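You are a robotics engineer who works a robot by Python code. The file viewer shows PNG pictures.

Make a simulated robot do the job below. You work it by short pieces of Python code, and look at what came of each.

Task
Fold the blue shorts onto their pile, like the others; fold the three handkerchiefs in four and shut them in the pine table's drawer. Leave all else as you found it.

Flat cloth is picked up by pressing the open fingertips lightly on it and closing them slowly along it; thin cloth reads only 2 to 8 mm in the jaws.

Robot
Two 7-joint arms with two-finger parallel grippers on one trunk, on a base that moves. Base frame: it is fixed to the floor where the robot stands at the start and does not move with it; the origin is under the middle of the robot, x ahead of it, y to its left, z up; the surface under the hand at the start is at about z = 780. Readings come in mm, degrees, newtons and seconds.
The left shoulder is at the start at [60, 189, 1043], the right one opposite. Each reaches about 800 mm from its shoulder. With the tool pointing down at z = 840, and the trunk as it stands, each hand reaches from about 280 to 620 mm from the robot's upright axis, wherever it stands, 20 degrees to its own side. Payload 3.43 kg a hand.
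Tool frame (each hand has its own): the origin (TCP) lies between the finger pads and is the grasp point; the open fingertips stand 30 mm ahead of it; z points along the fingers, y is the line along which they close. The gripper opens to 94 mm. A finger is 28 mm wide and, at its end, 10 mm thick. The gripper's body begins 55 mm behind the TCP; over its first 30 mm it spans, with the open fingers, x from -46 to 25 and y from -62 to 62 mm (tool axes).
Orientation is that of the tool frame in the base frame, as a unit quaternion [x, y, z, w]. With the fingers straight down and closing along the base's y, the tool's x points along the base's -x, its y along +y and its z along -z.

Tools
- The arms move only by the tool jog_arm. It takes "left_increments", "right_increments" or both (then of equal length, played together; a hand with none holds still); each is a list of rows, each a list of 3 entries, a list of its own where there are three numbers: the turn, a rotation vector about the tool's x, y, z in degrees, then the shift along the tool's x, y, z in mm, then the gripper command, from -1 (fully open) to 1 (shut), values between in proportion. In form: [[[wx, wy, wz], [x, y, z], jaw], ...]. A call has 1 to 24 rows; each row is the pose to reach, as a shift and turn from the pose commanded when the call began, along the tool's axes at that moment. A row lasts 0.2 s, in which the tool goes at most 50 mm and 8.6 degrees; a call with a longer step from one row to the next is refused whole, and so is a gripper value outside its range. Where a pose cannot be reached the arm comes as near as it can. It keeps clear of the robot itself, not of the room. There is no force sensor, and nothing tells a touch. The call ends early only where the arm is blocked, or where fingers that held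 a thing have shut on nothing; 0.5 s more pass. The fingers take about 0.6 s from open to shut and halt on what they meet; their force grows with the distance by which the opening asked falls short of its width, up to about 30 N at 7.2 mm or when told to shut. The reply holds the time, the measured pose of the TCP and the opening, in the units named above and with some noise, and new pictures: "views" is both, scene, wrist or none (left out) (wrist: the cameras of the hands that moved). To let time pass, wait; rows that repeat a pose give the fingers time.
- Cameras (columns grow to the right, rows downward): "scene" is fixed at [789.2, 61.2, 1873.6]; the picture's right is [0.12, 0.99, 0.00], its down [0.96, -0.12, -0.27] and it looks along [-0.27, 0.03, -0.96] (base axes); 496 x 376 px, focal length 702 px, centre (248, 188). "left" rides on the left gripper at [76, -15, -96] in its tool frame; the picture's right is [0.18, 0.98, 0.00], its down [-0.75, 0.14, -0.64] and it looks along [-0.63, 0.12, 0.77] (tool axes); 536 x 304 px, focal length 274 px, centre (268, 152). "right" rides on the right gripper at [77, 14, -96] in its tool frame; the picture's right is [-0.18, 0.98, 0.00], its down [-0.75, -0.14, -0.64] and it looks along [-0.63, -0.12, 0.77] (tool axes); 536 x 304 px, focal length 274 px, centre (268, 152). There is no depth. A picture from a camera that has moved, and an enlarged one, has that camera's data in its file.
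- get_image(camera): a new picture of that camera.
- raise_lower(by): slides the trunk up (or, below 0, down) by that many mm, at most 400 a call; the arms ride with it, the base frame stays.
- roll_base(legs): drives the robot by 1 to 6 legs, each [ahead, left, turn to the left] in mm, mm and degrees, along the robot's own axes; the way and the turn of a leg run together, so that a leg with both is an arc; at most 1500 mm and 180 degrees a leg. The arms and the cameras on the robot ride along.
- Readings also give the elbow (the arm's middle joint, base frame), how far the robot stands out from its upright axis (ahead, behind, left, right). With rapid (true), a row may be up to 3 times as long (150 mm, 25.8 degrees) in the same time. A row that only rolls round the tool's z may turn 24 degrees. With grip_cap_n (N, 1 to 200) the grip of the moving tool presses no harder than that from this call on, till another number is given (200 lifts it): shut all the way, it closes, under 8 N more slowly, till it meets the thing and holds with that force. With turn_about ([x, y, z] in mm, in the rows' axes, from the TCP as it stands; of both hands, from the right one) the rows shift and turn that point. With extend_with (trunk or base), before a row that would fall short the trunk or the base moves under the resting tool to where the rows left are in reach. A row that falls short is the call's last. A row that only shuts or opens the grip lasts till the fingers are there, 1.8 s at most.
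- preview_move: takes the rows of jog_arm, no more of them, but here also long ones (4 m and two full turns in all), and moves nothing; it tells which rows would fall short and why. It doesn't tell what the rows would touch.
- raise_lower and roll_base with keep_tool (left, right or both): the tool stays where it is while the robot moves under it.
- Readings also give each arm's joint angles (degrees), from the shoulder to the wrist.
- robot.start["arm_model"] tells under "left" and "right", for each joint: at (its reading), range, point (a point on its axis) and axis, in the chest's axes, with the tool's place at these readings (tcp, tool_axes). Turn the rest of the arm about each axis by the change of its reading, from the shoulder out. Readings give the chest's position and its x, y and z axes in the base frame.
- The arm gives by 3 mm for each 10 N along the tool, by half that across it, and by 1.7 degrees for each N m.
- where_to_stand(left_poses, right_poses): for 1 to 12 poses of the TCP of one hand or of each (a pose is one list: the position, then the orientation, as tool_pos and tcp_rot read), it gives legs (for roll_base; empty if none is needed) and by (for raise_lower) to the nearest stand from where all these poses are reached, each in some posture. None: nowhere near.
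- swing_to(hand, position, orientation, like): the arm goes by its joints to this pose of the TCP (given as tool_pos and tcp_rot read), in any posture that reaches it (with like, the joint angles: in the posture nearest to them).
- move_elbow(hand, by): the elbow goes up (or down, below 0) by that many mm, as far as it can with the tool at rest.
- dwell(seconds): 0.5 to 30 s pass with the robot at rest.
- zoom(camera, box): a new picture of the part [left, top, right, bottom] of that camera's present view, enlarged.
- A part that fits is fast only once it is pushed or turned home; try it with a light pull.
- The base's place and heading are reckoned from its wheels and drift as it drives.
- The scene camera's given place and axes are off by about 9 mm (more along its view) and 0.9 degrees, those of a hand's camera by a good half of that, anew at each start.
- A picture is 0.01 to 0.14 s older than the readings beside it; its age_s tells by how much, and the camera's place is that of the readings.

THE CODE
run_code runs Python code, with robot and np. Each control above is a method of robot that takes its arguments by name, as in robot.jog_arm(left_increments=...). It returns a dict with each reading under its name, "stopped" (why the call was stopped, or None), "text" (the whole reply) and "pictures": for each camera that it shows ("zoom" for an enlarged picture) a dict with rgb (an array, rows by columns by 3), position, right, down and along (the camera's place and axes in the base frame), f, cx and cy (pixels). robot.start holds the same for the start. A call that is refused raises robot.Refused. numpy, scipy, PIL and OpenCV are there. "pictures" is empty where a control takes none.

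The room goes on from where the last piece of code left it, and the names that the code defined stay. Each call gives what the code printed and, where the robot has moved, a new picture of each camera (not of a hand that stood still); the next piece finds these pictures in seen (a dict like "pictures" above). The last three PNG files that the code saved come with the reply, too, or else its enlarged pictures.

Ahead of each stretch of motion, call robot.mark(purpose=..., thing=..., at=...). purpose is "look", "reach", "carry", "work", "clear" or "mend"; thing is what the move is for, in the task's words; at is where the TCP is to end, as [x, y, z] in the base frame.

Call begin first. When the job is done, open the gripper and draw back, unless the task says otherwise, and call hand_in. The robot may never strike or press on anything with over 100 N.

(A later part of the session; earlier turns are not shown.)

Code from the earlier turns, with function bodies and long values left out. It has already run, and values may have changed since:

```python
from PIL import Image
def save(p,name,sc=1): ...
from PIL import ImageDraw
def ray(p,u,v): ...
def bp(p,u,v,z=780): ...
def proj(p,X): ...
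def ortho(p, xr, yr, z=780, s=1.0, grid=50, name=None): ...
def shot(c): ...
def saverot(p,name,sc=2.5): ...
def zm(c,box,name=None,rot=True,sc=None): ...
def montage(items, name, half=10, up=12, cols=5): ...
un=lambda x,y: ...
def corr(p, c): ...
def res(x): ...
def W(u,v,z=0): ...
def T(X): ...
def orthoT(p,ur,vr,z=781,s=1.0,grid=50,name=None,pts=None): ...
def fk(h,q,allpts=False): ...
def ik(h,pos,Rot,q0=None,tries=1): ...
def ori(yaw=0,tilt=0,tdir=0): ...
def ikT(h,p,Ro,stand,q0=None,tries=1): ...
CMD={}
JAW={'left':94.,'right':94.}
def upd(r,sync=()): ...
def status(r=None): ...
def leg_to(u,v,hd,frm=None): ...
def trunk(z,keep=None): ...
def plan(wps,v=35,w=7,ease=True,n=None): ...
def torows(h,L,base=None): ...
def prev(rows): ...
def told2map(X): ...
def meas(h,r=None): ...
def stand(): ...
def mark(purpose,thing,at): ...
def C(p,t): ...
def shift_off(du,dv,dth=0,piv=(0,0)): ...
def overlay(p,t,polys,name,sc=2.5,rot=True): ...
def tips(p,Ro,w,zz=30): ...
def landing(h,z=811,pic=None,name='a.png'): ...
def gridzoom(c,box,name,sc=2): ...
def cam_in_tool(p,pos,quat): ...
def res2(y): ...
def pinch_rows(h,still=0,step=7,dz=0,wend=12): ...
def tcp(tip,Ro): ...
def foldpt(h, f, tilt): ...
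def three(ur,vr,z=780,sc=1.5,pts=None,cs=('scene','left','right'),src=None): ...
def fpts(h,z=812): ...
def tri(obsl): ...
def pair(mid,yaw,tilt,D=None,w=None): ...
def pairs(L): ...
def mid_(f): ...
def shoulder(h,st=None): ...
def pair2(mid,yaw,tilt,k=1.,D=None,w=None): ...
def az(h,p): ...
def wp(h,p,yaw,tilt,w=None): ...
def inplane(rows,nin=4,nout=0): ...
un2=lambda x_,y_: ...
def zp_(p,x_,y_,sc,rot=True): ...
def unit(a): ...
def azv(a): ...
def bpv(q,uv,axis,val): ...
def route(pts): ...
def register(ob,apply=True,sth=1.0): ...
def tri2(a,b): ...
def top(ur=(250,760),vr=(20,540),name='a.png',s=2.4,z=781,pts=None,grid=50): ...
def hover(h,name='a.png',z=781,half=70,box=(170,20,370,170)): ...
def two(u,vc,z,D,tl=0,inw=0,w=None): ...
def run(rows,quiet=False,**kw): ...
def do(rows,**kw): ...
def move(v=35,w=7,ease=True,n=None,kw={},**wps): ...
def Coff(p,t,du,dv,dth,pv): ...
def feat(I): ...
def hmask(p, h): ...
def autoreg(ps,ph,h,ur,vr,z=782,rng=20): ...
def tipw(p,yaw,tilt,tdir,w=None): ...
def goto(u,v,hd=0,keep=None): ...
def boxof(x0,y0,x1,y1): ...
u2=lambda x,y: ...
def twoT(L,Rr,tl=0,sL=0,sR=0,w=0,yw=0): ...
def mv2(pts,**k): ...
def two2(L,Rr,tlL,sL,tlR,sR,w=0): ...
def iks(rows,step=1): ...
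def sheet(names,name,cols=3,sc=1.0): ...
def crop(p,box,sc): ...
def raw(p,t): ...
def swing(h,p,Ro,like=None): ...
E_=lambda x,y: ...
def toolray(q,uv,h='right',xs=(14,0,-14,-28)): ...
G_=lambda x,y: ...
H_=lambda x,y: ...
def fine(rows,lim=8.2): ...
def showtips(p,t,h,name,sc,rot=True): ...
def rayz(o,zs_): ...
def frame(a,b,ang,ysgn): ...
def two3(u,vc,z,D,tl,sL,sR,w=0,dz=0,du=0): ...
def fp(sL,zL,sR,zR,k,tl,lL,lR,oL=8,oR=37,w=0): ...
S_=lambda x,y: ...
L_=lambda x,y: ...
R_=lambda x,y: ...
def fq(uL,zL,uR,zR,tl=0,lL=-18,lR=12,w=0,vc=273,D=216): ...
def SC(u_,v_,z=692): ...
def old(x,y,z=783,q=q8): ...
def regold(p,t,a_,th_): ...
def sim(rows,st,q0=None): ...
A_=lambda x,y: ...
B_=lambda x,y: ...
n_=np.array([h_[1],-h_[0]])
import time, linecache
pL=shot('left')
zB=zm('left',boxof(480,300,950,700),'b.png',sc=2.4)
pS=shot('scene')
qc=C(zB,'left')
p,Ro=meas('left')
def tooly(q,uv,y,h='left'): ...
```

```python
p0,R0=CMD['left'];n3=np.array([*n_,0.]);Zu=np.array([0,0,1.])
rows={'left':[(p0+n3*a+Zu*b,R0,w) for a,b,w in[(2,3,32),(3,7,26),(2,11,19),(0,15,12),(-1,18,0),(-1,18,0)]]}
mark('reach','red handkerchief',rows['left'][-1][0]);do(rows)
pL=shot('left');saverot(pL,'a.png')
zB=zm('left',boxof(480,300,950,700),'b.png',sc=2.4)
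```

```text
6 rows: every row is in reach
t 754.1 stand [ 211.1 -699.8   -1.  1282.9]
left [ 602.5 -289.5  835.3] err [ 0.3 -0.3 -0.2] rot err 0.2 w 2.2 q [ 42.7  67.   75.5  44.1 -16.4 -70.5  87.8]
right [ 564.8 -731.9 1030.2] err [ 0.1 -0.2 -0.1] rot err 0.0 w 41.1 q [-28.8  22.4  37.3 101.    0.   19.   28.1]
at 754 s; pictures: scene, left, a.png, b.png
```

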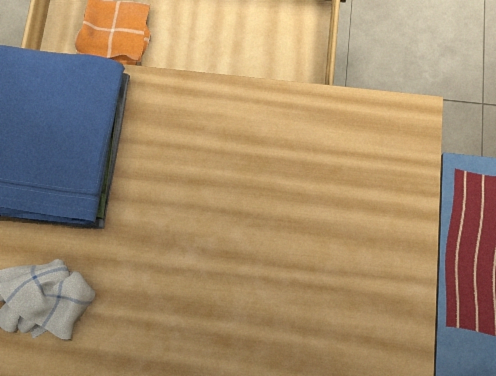

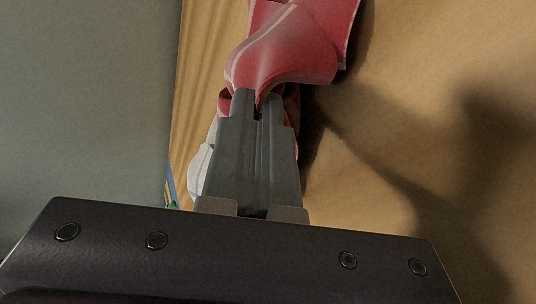

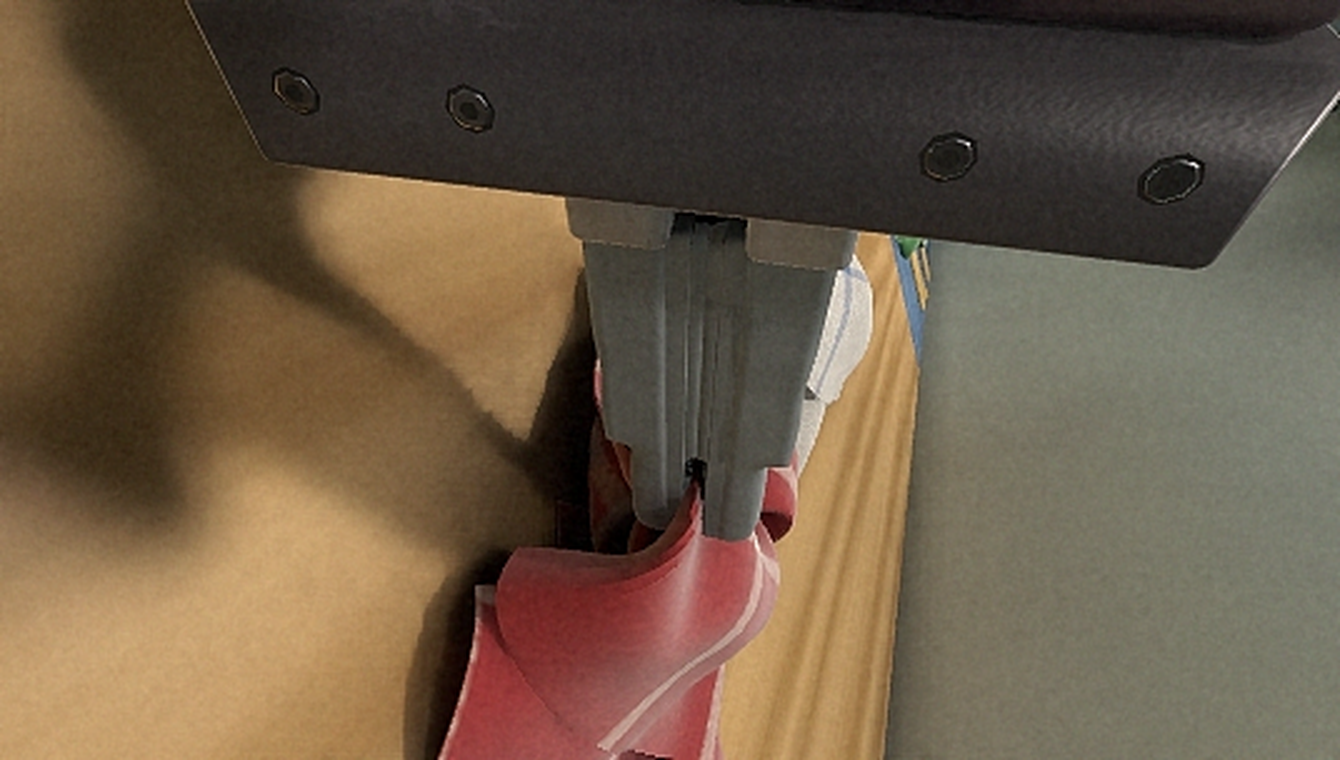

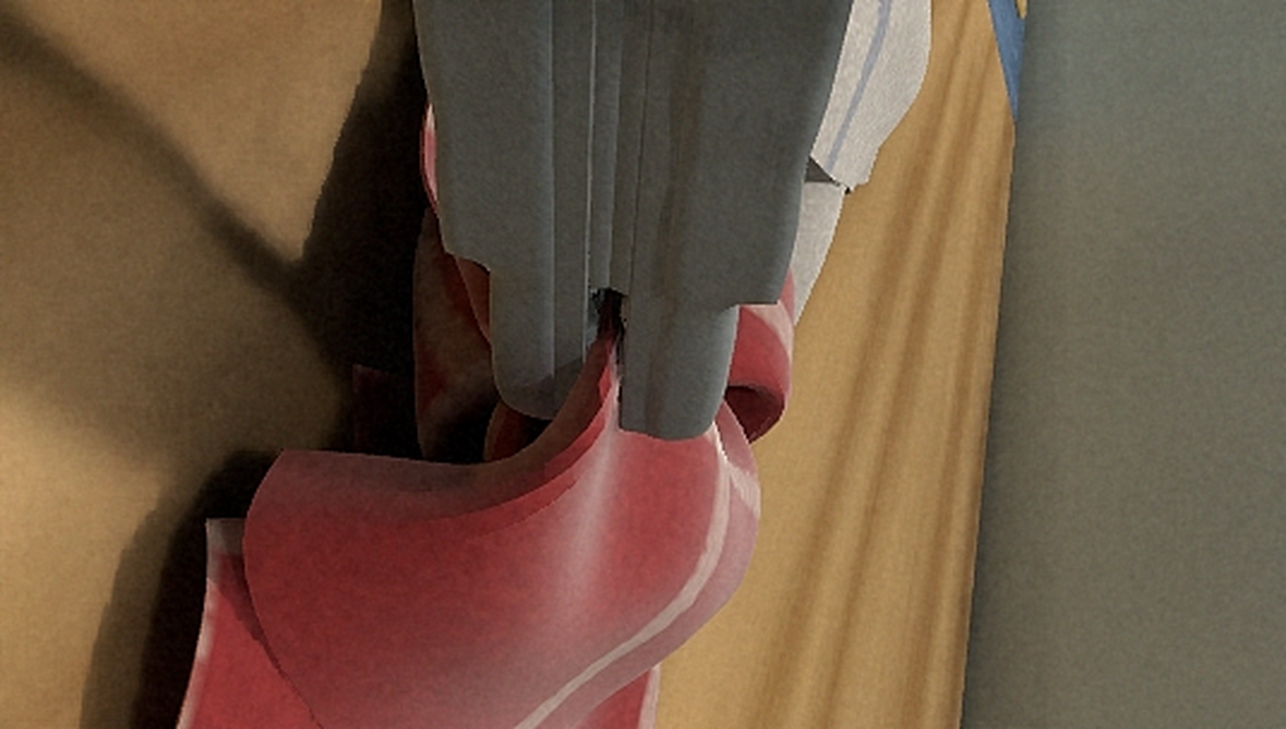

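```python
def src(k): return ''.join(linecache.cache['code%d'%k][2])
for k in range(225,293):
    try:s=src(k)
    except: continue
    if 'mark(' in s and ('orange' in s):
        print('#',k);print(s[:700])
```

```text
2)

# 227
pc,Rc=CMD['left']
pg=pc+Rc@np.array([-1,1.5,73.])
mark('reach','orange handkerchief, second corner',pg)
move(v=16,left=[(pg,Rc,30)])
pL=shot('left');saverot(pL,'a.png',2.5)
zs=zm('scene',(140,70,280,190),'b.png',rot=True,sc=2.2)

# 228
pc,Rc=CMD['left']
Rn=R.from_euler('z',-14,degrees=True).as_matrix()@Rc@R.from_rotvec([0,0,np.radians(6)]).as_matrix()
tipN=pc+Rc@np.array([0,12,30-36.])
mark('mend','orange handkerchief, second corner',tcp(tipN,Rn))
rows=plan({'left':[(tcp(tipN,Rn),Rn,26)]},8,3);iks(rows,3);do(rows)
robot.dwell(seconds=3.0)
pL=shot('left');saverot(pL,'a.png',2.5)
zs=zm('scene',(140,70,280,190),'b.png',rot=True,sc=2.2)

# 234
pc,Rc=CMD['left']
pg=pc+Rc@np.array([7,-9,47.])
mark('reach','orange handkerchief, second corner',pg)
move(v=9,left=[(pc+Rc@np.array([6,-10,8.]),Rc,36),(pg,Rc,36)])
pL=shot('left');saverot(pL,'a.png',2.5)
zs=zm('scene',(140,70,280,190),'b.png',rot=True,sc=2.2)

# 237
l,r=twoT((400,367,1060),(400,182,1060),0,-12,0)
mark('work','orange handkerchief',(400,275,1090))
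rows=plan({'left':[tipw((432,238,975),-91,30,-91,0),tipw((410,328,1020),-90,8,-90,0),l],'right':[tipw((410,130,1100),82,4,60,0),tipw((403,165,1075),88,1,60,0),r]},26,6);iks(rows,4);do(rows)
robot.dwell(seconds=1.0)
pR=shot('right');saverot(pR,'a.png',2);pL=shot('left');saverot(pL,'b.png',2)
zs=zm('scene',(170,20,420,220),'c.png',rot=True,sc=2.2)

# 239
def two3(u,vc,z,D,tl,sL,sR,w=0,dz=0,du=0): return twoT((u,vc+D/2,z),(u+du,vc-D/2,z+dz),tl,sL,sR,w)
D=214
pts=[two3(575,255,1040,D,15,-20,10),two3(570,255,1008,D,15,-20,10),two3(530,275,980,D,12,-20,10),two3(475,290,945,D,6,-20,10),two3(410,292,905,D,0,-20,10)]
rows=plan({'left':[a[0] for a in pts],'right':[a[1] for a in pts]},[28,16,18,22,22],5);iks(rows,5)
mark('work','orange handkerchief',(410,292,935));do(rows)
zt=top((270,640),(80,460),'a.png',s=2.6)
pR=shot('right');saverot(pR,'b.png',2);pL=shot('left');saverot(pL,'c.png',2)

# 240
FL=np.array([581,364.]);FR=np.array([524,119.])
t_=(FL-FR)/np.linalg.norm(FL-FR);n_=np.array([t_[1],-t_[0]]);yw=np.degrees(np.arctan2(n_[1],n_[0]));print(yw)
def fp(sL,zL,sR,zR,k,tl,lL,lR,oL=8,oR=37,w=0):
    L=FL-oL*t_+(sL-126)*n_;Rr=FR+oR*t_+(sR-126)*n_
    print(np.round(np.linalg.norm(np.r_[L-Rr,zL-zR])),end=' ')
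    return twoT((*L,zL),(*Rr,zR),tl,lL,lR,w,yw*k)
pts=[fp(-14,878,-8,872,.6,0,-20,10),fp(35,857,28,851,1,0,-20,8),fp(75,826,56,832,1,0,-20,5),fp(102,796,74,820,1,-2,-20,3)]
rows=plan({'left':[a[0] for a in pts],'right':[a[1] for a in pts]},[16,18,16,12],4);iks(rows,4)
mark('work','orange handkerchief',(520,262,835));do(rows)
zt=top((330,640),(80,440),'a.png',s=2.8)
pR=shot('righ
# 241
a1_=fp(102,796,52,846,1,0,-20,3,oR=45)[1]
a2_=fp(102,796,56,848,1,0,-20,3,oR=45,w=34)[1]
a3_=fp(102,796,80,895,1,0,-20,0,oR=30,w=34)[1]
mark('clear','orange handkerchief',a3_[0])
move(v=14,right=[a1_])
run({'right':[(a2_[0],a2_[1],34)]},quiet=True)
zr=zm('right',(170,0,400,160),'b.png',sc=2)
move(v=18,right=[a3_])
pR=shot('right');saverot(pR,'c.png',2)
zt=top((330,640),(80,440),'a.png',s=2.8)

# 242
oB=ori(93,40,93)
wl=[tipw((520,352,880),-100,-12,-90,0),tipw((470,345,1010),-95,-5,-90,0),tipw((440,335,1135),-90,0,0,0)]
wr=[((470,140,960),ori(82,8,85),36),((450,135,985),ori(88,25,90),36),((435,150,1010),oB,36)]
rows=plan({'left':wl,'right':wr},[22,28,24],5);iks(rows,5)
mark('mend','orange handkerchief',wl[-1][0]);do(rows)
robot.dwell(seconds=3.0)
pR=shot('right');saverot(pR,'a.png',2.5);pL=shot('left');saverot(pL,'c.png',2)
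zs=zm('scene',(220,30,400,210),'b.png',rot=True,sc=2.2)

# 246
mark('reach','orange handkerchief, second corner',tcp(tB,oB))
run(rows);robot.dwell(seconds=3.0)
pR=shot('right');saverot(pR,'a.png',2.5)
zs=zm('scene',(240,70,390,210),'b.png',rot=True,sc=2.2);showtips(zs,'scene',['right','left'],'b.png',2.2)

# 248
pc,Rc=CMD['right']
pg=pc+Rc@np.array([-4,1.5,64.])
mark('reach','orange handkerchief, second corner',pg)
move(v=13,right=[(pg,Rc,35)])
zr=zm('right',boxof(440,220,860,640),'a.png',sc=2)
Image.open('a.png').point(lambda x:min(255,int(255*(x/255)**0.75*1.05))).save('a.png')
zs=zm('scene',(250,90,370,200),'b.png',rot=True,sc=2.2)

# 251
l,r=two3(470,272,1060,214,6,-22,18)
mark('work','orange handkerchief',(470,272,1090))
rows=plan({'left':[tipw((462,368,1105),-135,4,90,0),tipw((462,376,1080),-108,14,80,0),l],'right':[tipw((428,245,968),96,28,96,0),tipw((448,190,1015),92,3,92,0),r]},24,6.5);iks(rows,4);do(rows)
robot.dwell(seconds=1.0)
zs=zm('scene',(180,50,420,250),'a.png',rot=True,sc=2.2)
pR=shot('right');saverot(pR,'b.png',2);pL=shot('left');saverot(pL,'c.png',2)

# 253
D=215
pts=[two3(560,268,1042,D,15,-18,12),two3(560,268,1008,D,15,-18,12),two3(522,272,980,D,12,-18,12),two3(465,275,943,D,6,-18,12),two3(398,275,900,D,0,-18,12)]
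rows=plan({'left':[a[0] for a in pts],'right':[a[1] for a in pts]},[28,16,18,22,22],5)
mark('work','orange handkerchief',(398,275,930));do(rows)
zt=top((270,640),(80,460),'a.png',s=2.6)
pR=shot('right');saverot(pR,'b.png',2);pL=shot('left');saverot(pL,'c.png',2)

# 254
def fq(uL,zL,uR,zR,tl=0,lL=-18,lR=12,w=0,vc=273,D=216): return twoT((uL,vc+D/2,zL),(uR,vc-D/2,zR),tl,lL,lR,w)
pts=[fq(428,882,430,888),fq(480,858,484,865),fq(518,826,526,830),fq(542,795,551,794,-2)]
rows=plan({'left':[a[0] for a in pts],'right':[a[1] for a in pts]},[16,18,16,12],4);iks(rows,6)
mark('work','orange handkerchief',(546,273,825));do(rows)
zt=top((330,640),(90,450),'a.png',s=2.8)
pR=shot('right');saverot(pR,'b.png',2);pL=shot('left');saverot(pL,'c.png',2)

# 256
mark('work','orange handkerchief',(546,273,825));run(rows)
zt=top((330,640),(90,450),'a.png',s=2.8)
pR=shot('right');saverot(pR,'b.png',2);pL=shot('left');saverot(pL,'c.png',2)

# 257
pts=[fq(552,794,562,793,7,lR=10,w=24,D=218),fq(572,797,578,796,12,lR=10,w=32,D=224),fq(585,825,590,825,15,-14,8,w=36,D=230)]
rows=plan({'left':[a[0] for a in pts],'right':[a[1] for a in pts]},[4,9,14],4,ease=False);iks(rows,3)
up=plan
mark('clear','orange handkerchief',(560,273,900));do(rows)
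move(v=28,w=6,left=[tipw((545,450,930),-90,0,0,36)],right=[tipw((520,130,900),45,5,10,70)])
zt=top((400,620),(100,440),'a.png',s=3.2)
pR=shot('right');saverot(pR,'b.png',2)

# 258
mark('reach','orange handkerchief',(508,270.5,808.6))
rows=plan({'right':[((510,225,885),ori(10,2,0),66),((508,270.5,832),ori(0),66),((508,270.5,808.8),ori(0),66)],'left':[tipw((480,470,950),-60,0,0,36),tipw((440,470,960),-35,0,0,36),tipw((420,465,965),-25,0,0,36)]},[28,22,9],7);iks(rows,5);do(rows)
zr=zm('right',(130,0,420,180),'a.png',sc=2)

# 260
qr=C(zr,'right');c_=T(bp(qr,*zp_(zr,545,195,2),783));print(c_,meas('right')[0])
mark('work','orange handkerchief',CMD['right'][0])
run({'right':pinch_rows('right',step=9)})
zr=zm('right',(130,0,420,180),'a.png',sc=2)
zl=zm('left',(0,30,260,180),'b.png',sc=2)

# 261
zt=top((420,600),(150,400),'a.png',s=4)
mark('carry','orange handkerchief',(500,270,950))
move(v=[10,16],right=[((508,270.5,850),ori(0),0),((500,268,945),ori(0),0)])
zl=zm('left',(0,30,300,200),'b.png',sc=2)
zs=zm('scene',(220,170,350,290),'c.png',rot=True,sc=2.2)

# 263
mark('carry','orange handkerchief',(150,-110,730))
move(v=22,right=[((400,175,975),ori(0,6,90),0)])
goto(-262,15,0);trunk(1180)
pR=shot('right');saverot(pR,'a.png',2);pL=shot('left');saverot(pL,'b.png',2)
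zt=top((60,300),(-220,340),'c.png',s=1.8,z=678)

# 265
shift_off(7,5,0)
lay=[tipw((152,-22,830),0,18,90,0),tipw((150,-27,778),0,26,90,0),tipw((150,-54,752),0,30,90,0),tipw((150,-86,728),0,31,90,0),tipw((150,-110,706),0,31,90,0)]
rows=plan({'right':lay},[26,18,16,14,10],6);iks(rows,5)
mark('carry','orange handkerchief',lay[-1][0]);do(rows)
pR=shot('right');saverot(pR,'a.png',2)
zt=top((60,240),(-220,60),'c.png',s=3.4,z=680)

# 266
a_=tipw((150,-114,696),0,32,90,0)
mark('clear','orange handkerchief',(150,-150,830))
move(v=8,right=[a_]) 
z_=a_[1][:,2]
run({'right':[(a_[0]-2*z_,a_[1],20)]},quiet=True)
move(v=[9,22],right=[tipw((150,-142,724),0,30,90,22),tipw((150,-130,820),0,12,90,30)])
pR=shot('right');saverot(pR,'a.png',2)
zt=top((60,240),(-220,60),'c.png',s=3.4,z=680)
at 754 s; pictures: none, as the robot has not moved
```

```python
wl=[((612,-291,900),ori(114.6,52,28),0),((636,-298,1020),ori(100,30,31),0),((650,-315,1140),ori(60,12,29),0),((660,-345,1220),ori(10,5,25),0)]
rows=fine(inplane(plan({'left':wl},[16,26,28,26],7),nin=7));iks(rows,2);prev(rows)
```

```text
left [ 42.  64.  77.  46. -14. -69.  87.] 0.0
left [ 38.  51.  79.  56.  -7. -63.  86.] 0.0
left [ 35.  37.  78.  67.  -3. -53.  83.] 0.0
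left [ 33.  24.  72.  79.  -0. -36.  76.] 0.0
left [ 32.  15.  64.  85.  -0. -16.  71.] 0.0
left [31. 11. 57. 88. -4. -1. 64.] 0.0
left [30.  8. 51. 88.  0. 13. 48.] 0.0
left [29.  8. 45. 86.  0. 27. 37.] 0.0
left [28.  8. 42. 84.  0. 36. 24.] 0.0
left [27.  7. 39. 83.  0. 42. 12.] 0.0
left [26.  7. 36. 81.  0. 48. -1.] 0.0
left [ 25.   8.  34.  80.   0.  53. -11.] 0.0
left [ 25.   8.  34.  80.   0.  54. -14.] 0.0
24 rows: every row is in reach
at 754 s; pictures: scene
```

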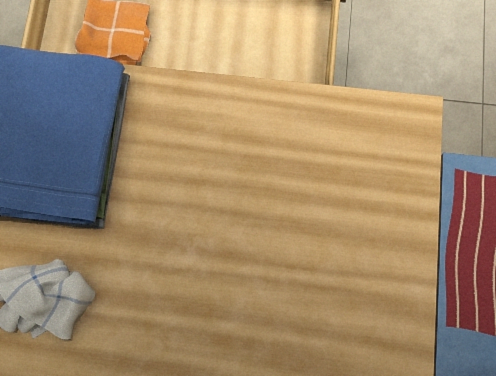

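```python
wl=[((612,-291,900),ori(114.6,52,28),0),((636,-298,1020),ori(100,30,31),0),((650,-315,1140),ori(60,14,29),0),((660,-345,1215),ori(10,10,25),0)]
rows=fine(inplane(plan({'left':wl},[16,26,28,26],7),nin=7))
mark('carry','red handkerchief',(470,350,1155));do(rows)
pL=shot('left');saverot(pL,'a.png',2);pR=shot('right');saverot(pR,'b.png',2)
```

```text
24 rows: every row is in reach
t 760.1 stand [ 211.1 -699.8   -1.  1285.6]
left [ 660.8 -347.1 1215. ] err [ 0.8 -2.1 -0. ] rot err 0.2 w 2.2 q [ 23.8  18.1   9.6 101.2  -0.3  41.  -13. ]
right [ 564.9 -731.9 1030.1] err [ 0.2 -0.2 -0.2] rot err 0.0 w 41.1 q [-28.8  23.7  36.1 101.8   0.   18.2  28.2]
at 761 s; pictures: scene, left, a.png, b.png
```

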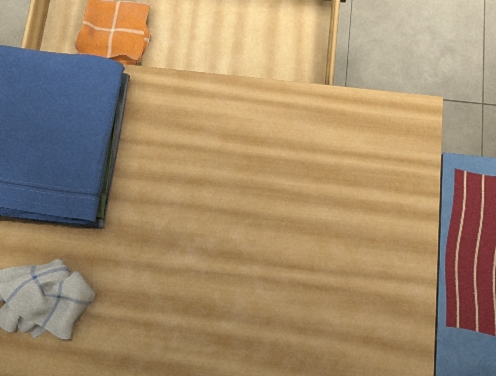

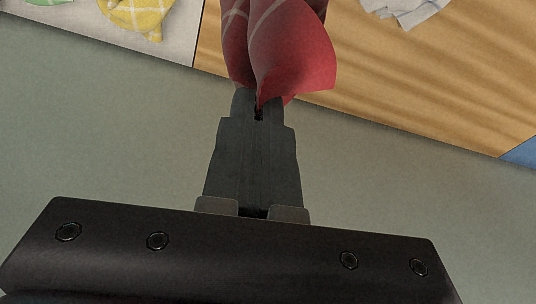

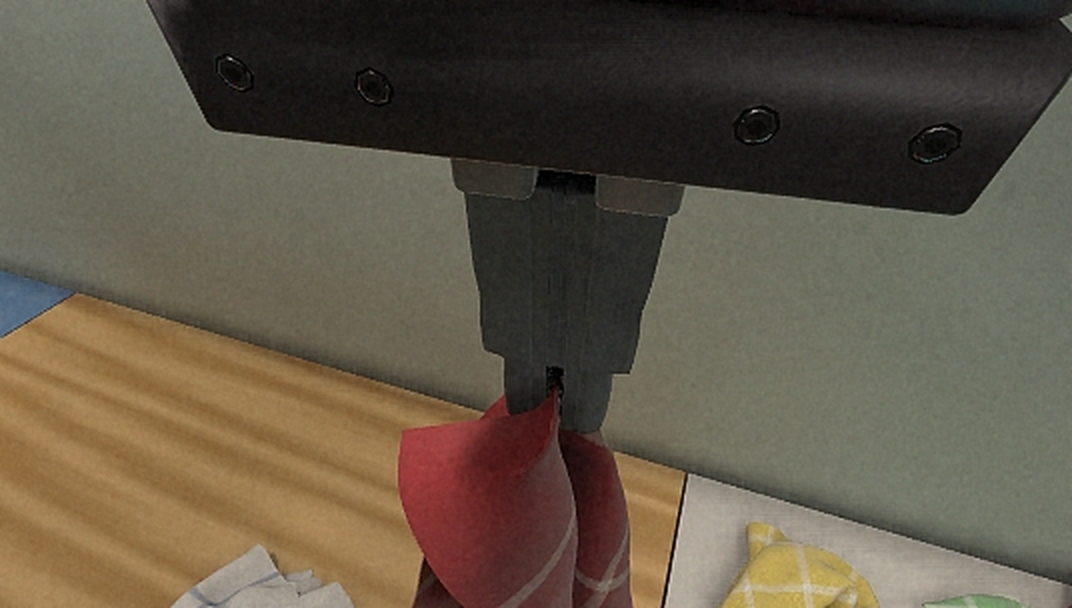

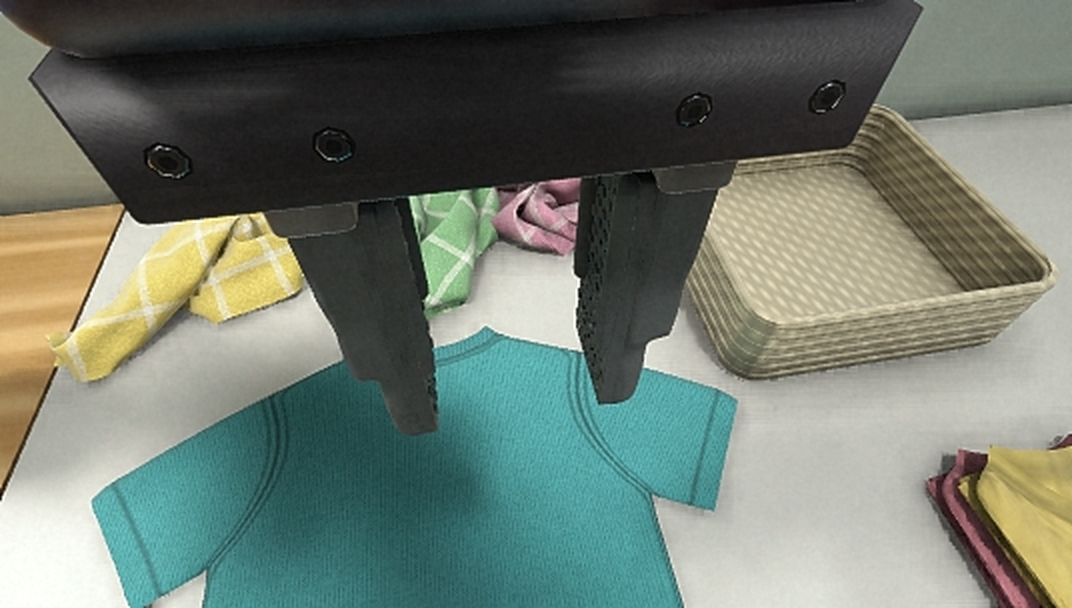

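```python
mark('carry','red handkerchief',(470,350,1155))
r=route([(-48,-700,0),(-38,185,0)])
pR=shot('right');pL=shot('left');saverot(pR,'a.png',2);saverot(pL,'b.png',2)
```

```text
t 767.5 stand [ -50.9  165.5   -0.2 1285.7]
left [ 395.2  524.3 1215.6] err [0. 0. 0.] rot err 0.0 w 2.2 q [ 23.7  18.2   9.6 101.2  -0.4  41.  -12.8]
right [ 304.6  138.4 1030.1] err [0. 0. 0.] rot err 0.0 w 41.1 q [-28.7  23.6  36.1 101.9   0.   18.2  28.1]
at 768 s; pictures: scene, right, left, a.png, b.png
```

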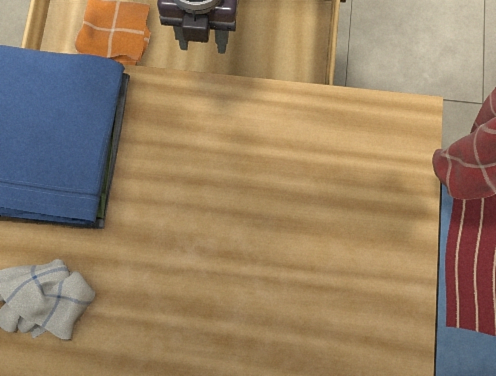

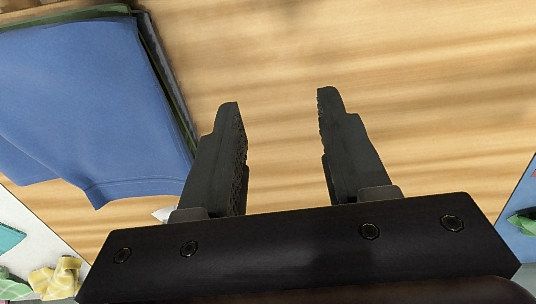

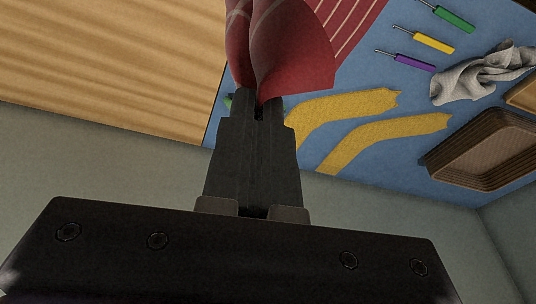

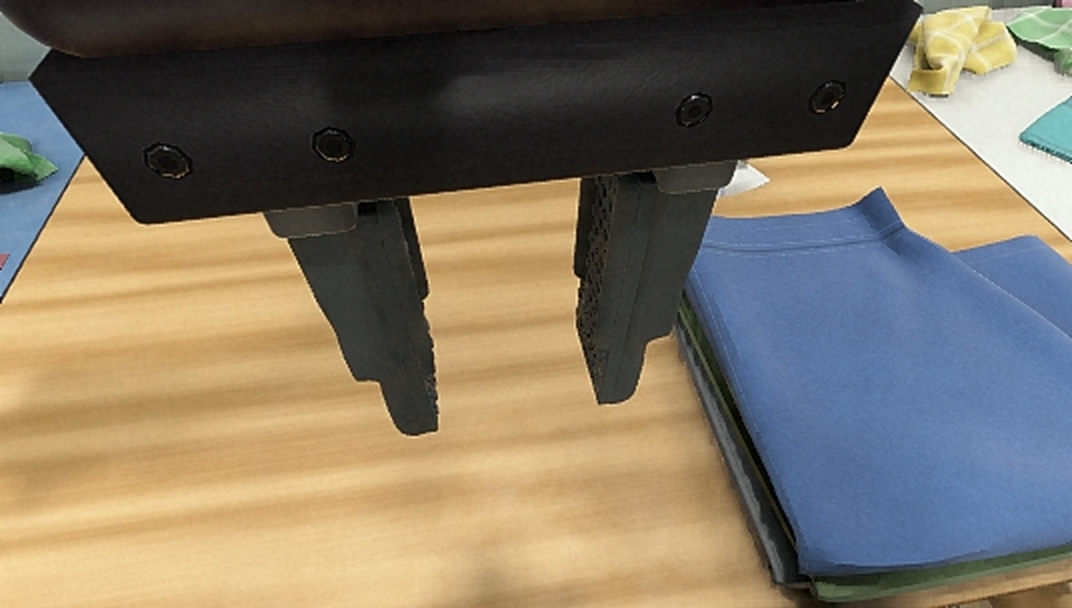

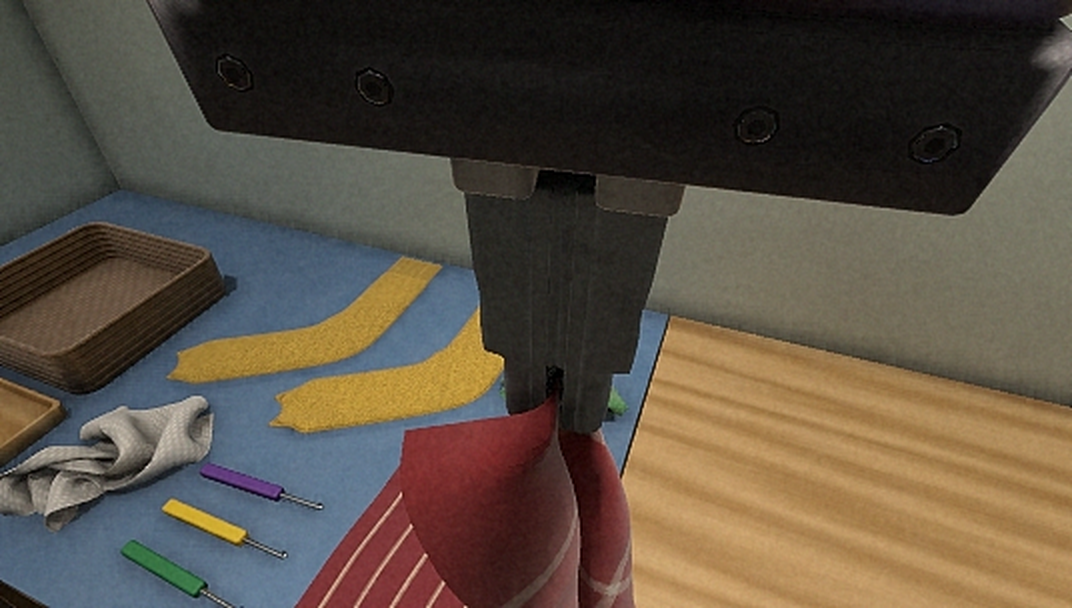

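```python
ql=C(pL,'left');qr=C(pR,'right')
print('far-left corner',T(bp(ql,*u2(670,315),779)),'left edge',T(bp(ql,*u2(624,474),779)),'far edge',T(bp(ql,*u2(1070,407),779)))
print('R: left edge',T(bp(qr,*u2(2,299),779)),T(bp(qr,*u2(82,158),779)),'right edge',T(bp(qr,*u2(1070,241),779)),T(bp(qr,*u2(893,78),779)))
zs=zm('scene',(150,0,250,70),'a.png',rot=True,sc=2.0);showtips(zs,'scene',['right'],'a.png',2.0)
zs2=zm('scene',(400,60,496,220),'b.png',rot=True,sc=1.8)
```

```text
far-left corner [941.2 540.9 779. ] left edge [658.  537.2 779. ] far edge [942.8  59.8 779. ]
R: left edge [581.4 536.  779. ] [775.7 538.2 779. ] right edge [ 501.1 -391.8  779. ] [ 791.  -394.5  779. ]
at 771 s; pictures: a.png, b.png
```

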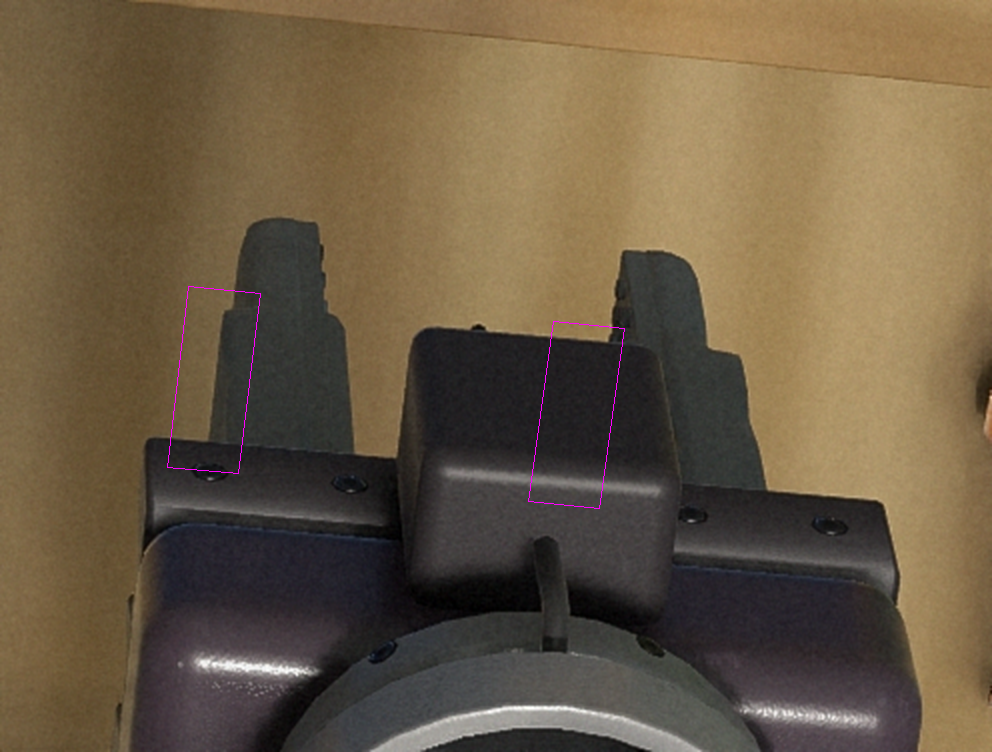

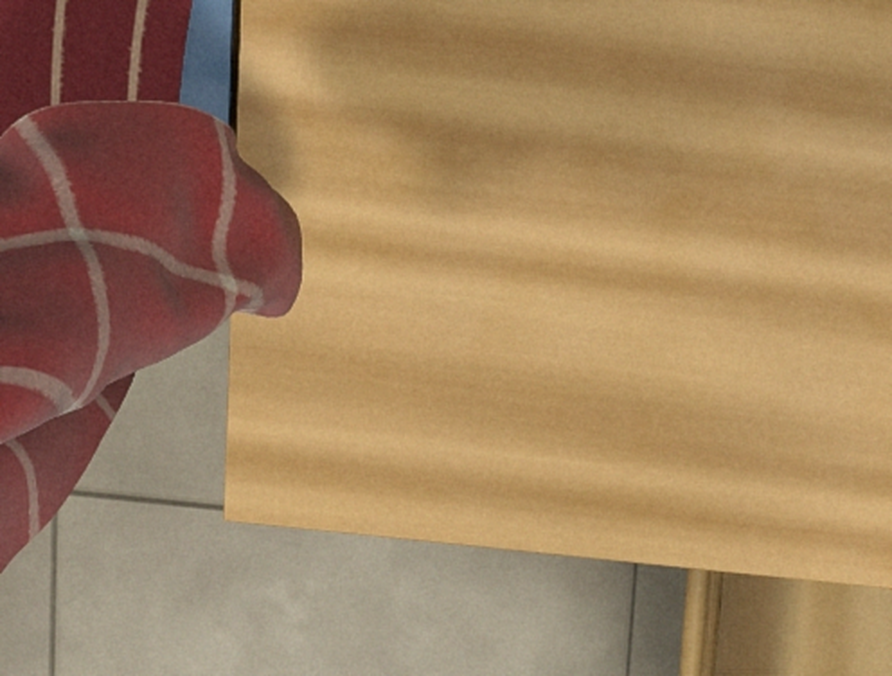

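```python
shift_off(11.5,-10,0);upd({},('left','right'));JAW['left']=0;print(stand())
oB=ori(95,42,95)
wl=[tipw((430,420,1165),-40,6,10,0),tipw((450,315,1135),-90,0,0,0)]
wr=[((375,105,1020),ori(48,15,85),40),((435,95,1000),oB,40)]
rows=plan({'left':wl,'right':wr},[24,20],6.5);iks(rows,5)
mark('reach','red handkerchief, second corner',(450,250,960));do(rows)
robot.dwell(seconds=2.5)
pR=shot('right');saverot(pR,'a.png',2.5);pL=shot('left');saverot(pL,'c.png',2)
zs=zm('scene',(220,30,400,210),'b.png',rot=True,sc=2.2)
```

```text
[ -39.4  155.5   -0.2 1285.7]
left [ 23.  18.  10. 102.  -0.  41. -15.] 0.0
left [ 15.  19.  10. 102.   0.  41. -39.] 0.0
left [  7.  22.  10. 100.   0.  43. -61.] 0.0
left [ -2.  28.  10.  95.   0.  47. -82.] 0.0
left [ -4.  30.  10.  93.   0.  48. -86.] 0.0
right [-28.  24.  36. 102.   2.  17.  22.] 0.0
right [-19.  18.  50.  89.  28.  19. -41.] 0.0
right [ -9.  17.  65.  70.  47.  31. -93.] 0.0
right [  -0.   31.   66.   50.   54.   50. -130.] 0.0
right [   1.   36.   63.   47.   54.   55. -137.] 0.0
18 rows: every row is in reach
t 775.5 stand [ -39.3  155.6   -0.2 1285.6]
left [ 450.2  316.4 1165.1] err [0.2 1.4 0.1] rot err 0.3 w 2.2 q [ -3.5  28.7  10.7  92.3   0.4  48.  -86.7]
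right [ 435.3   96.5 1000. ] err [ 0.3  1.5 -0. ] rot err 0.2 w 41.1 q [   0.8   35.3   64.    45.8   54.1   55.2 -136.2]
at 778 s; pictures: scene, right, left, a.png, c.png, b.png
```

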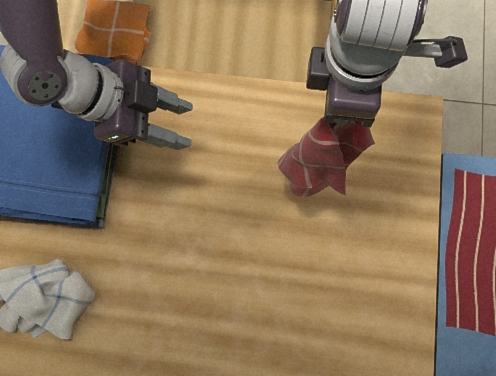

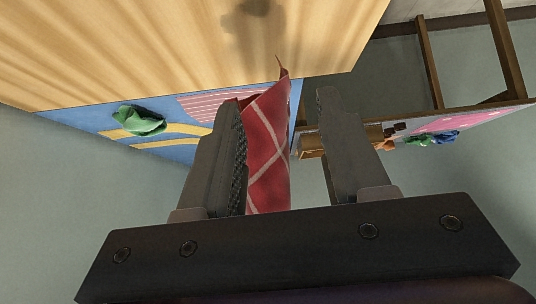

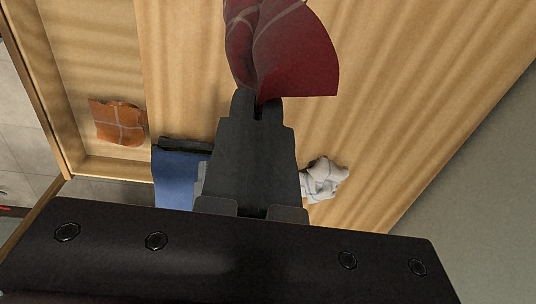

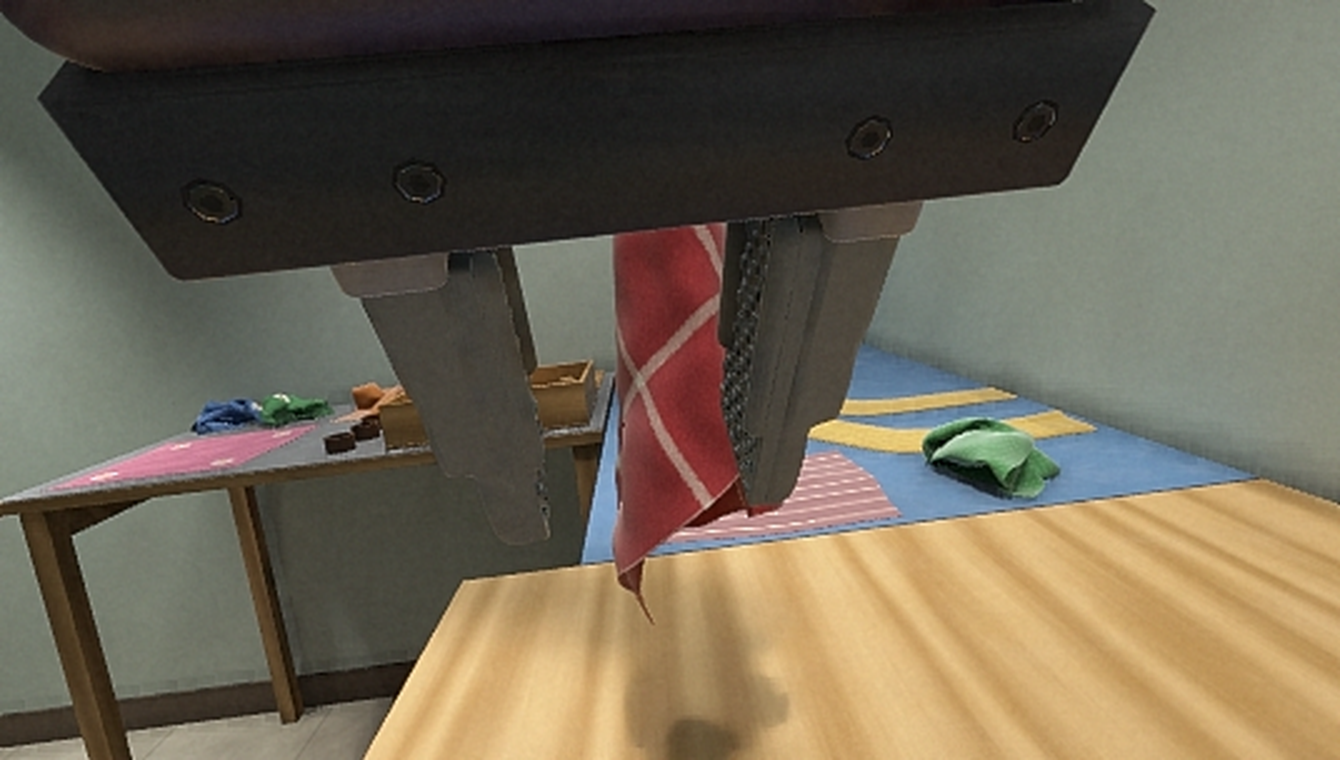

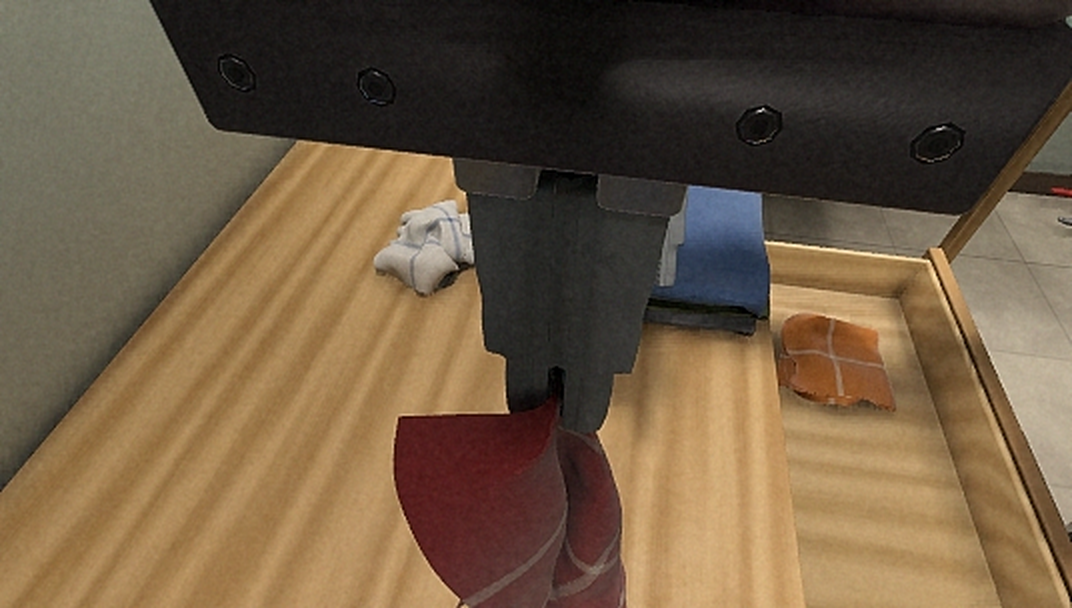

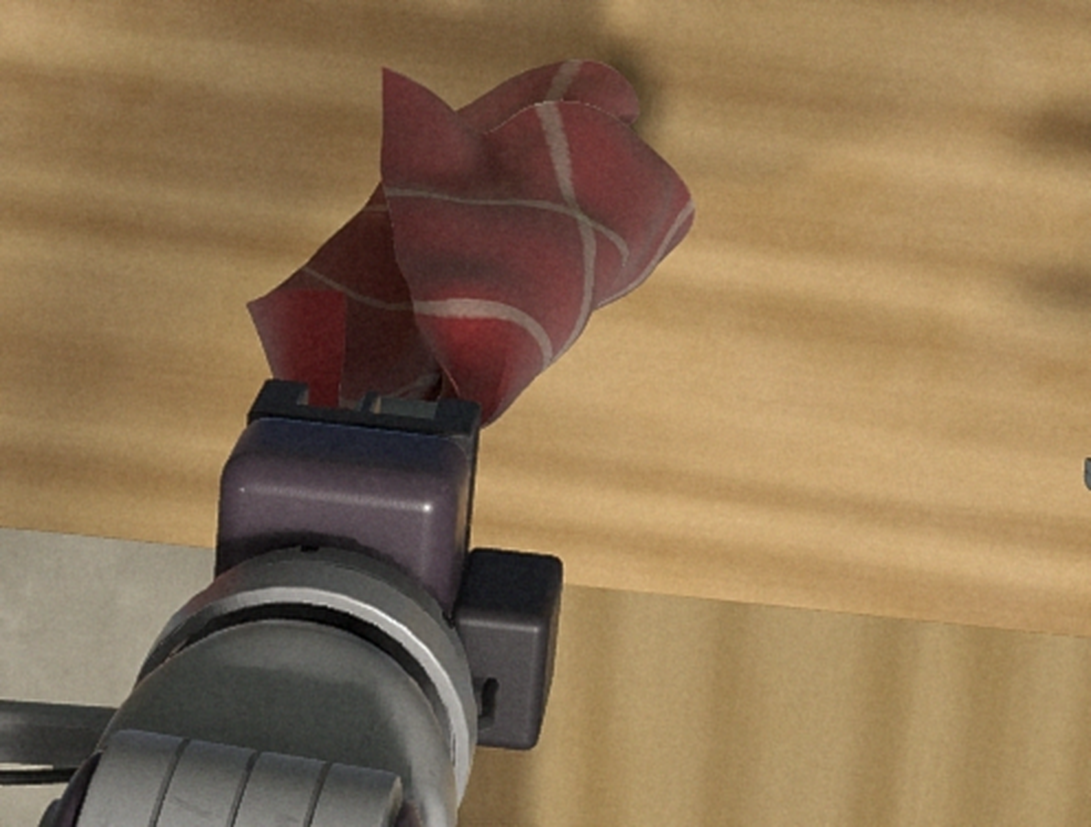

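```python
qs=C(zs,'scene');S_=lambda x,y:(qs,zp_(zs,x,y,2.2))
def rayz(o,zs_):return [np.round(T(bp(o[0],*o[1],z))).astype(int).tolist() for z in zs_]
for nm,a in[('K2',(384,67)),('hem l198',(384,190)),('hem l128',(413,303)),('side l58',(543,103)),('cross',(585,218)),('side mid',(490,132)),('lobe',(692,210)),('low',(570,62)),('K4',(247,304))]:print(nm,rayz(S_(*a),(1080,1040,1000,970,940,900,860)))
zr=zm('right',(200,30,320,170),'a.png',sc=2.4)
qr=C(zr,'right')
im=Image.open('a.png').convert('RGB');d=ImageDraw.Draw(im);Hh,Ww=zr['rgb'].shape[:2]
for a,col in[((384,67),(0,255,0)),((543,103),(0,255,255)),((247,304),(255,255,0)),((585,218),(255,0,255))]:
    for z in range(840,1060,20):
        uv=proj(qr,bp(qs,*zp_(zs,*a,2.2),z))[0];x_,y_=(Ww-uv[0])*2.4,(Hh-uv[1])*2.4;d.ellipse([x_-2,y_-2,x_+2,y_+2],fill=col);d.text((x_+4,y_-4),str(z),fill=col)
im.save('a.png')
```

```text
K2 [[534, 333, 1080], [523, 337, 1040], [512, 342, 1000], [504, 346, 970], [495, 350, 940], [484, 355, 900], [473, 360, 860]]
hem l198 [[501, 330, 1080], [488, 335, 1040], [476, 340, 1000], [466, 343, 970], [456, 347, 940], [444, 352, 900], [431, 356, 860]]
hem l128 [[471, 320, 1080], [457, 324, 1040], [442, 329, 1000], [432, 332, 970], [421, 335, 940], [407, 339, 900], [393, 344, 860]]
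side l58 [[529, 291, 1080], [518, 294, 1040], [507, 297, 1000], [498, 299, 970], [490, 301, 940], [478, 304, 900], [467, 306, 860]]
cross [[499, 277, 1080], [487, 279, 1040], [474, 281, 1000], [464, 283, 970], [455, 285, 940], [442, 287, 900], [429, 289, 860]]
side mid [[520, 304, 1080], [508, 307, 1040], [496, 311, 1000], [487, 313, 970], [479, 316, 940], [467, 319, 900], [455, 323, 860]]
lobe [[505, 250, 1080], [492, 250, 1040], [480, 251, 1000], [470, 252, 970], [461, 252, 940], [448, 253, 900], [436, 254, 860]]
low [[541, 285, 1080], [530, 287, 1040], [519, 290, 1000], [511, 292, 970], [503, 294, 940], [493, 296, 900], [482, 299, 860]]
K4 [[465, 364, 1080], [451, 370, 1040], [436, 377, 1000], [426, 381, 970], [415, 386, 940], [400, 393, 900], [386, 399, 860]]
at 778 s; pictures: a.png
```

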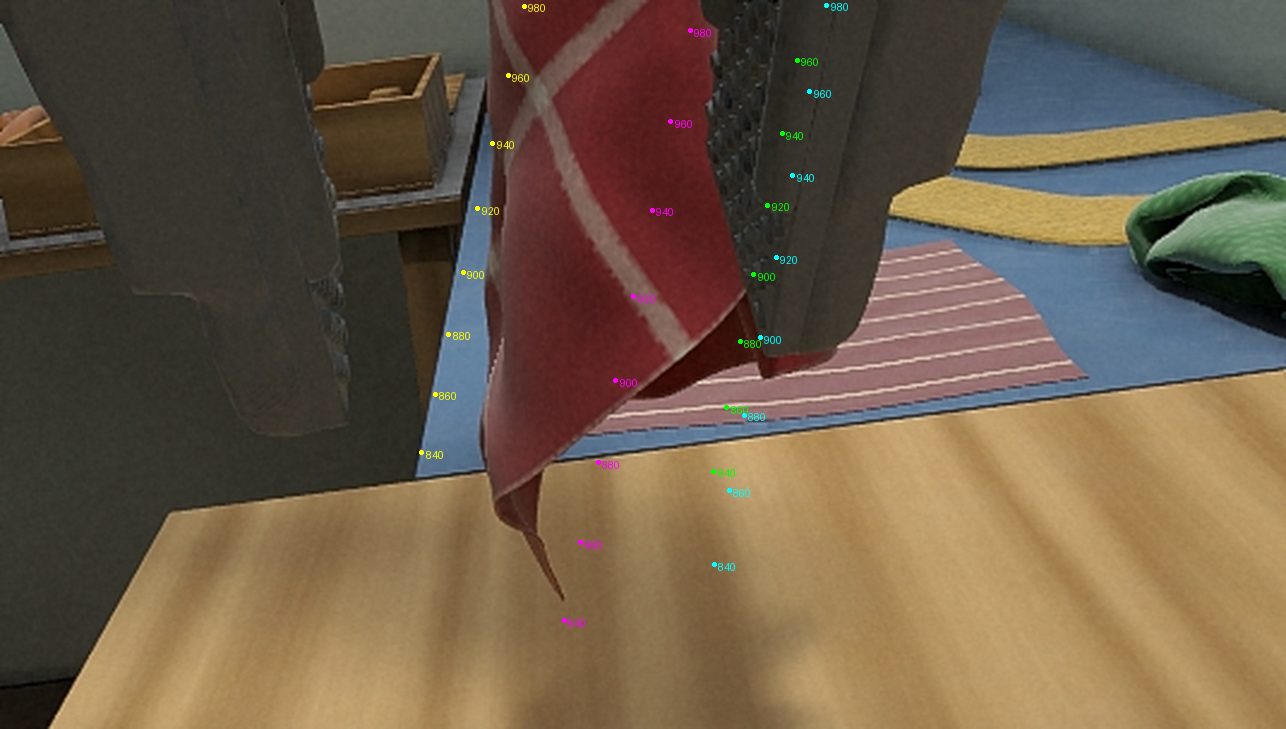

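```python
wl=[tipw((465,310,1135),-130,16,-4,0),tipw((480,300,1135),-170,40,-2,0)]
rows=plan({'left':wl},20,6);iks(rows,3)
mark('reach','red handkerchief, second corner',(450,240,960));do(rows)
robot.dwell(seconds=2.5)
pR=shot('right');saverot(pR,'a.png',2.5);pL=shot('left');saverot(pL,'c.png',2)
zs=zm('scene',(230,70,390,230),'b.png',rot=True,sc=2.2)
```

```text
left [ -4.  28.  11.  93.  -0.  47. -88.] 0.0
left [  -4.   25.   13.   97.   -2.   37. -102.] 0.0
left [  -4.   21.   15.  102.   -2.   28. -119.] 0.0
left [  -6.   17.   18.  106.   -9.   16. -126.] 0.0
left [  -7.    4.   40.   99.  -37.    7. -112.] 0.0
left [  -7.  -16.   73.   82.  -54.    4. -108.] 0.0
left [  -7.  -18.   75.   81.  -59.    4. -106.] 0.0
17 rows: every row is in reach
t 782.3 stand [ -39.3  155.6   -0.2 1285.6]
left [ 460.3  301.9 1157.4] err [-0.4  1.3 -0.6] rot err 0.3 w 2.2 q [  -6.8  -17.6   74.6   81.4  -61.1    3.2 -103.5]
right [435.3  96.4 999.9] err [ 0.3  1.4 -0.1] rot err 0.2 w 41.1 q [   0.8   35.5   63.8   45.7   54.    55.2 -136.1]
at 785 s; pictures: scene, left, a.png, c.png, b.png
```

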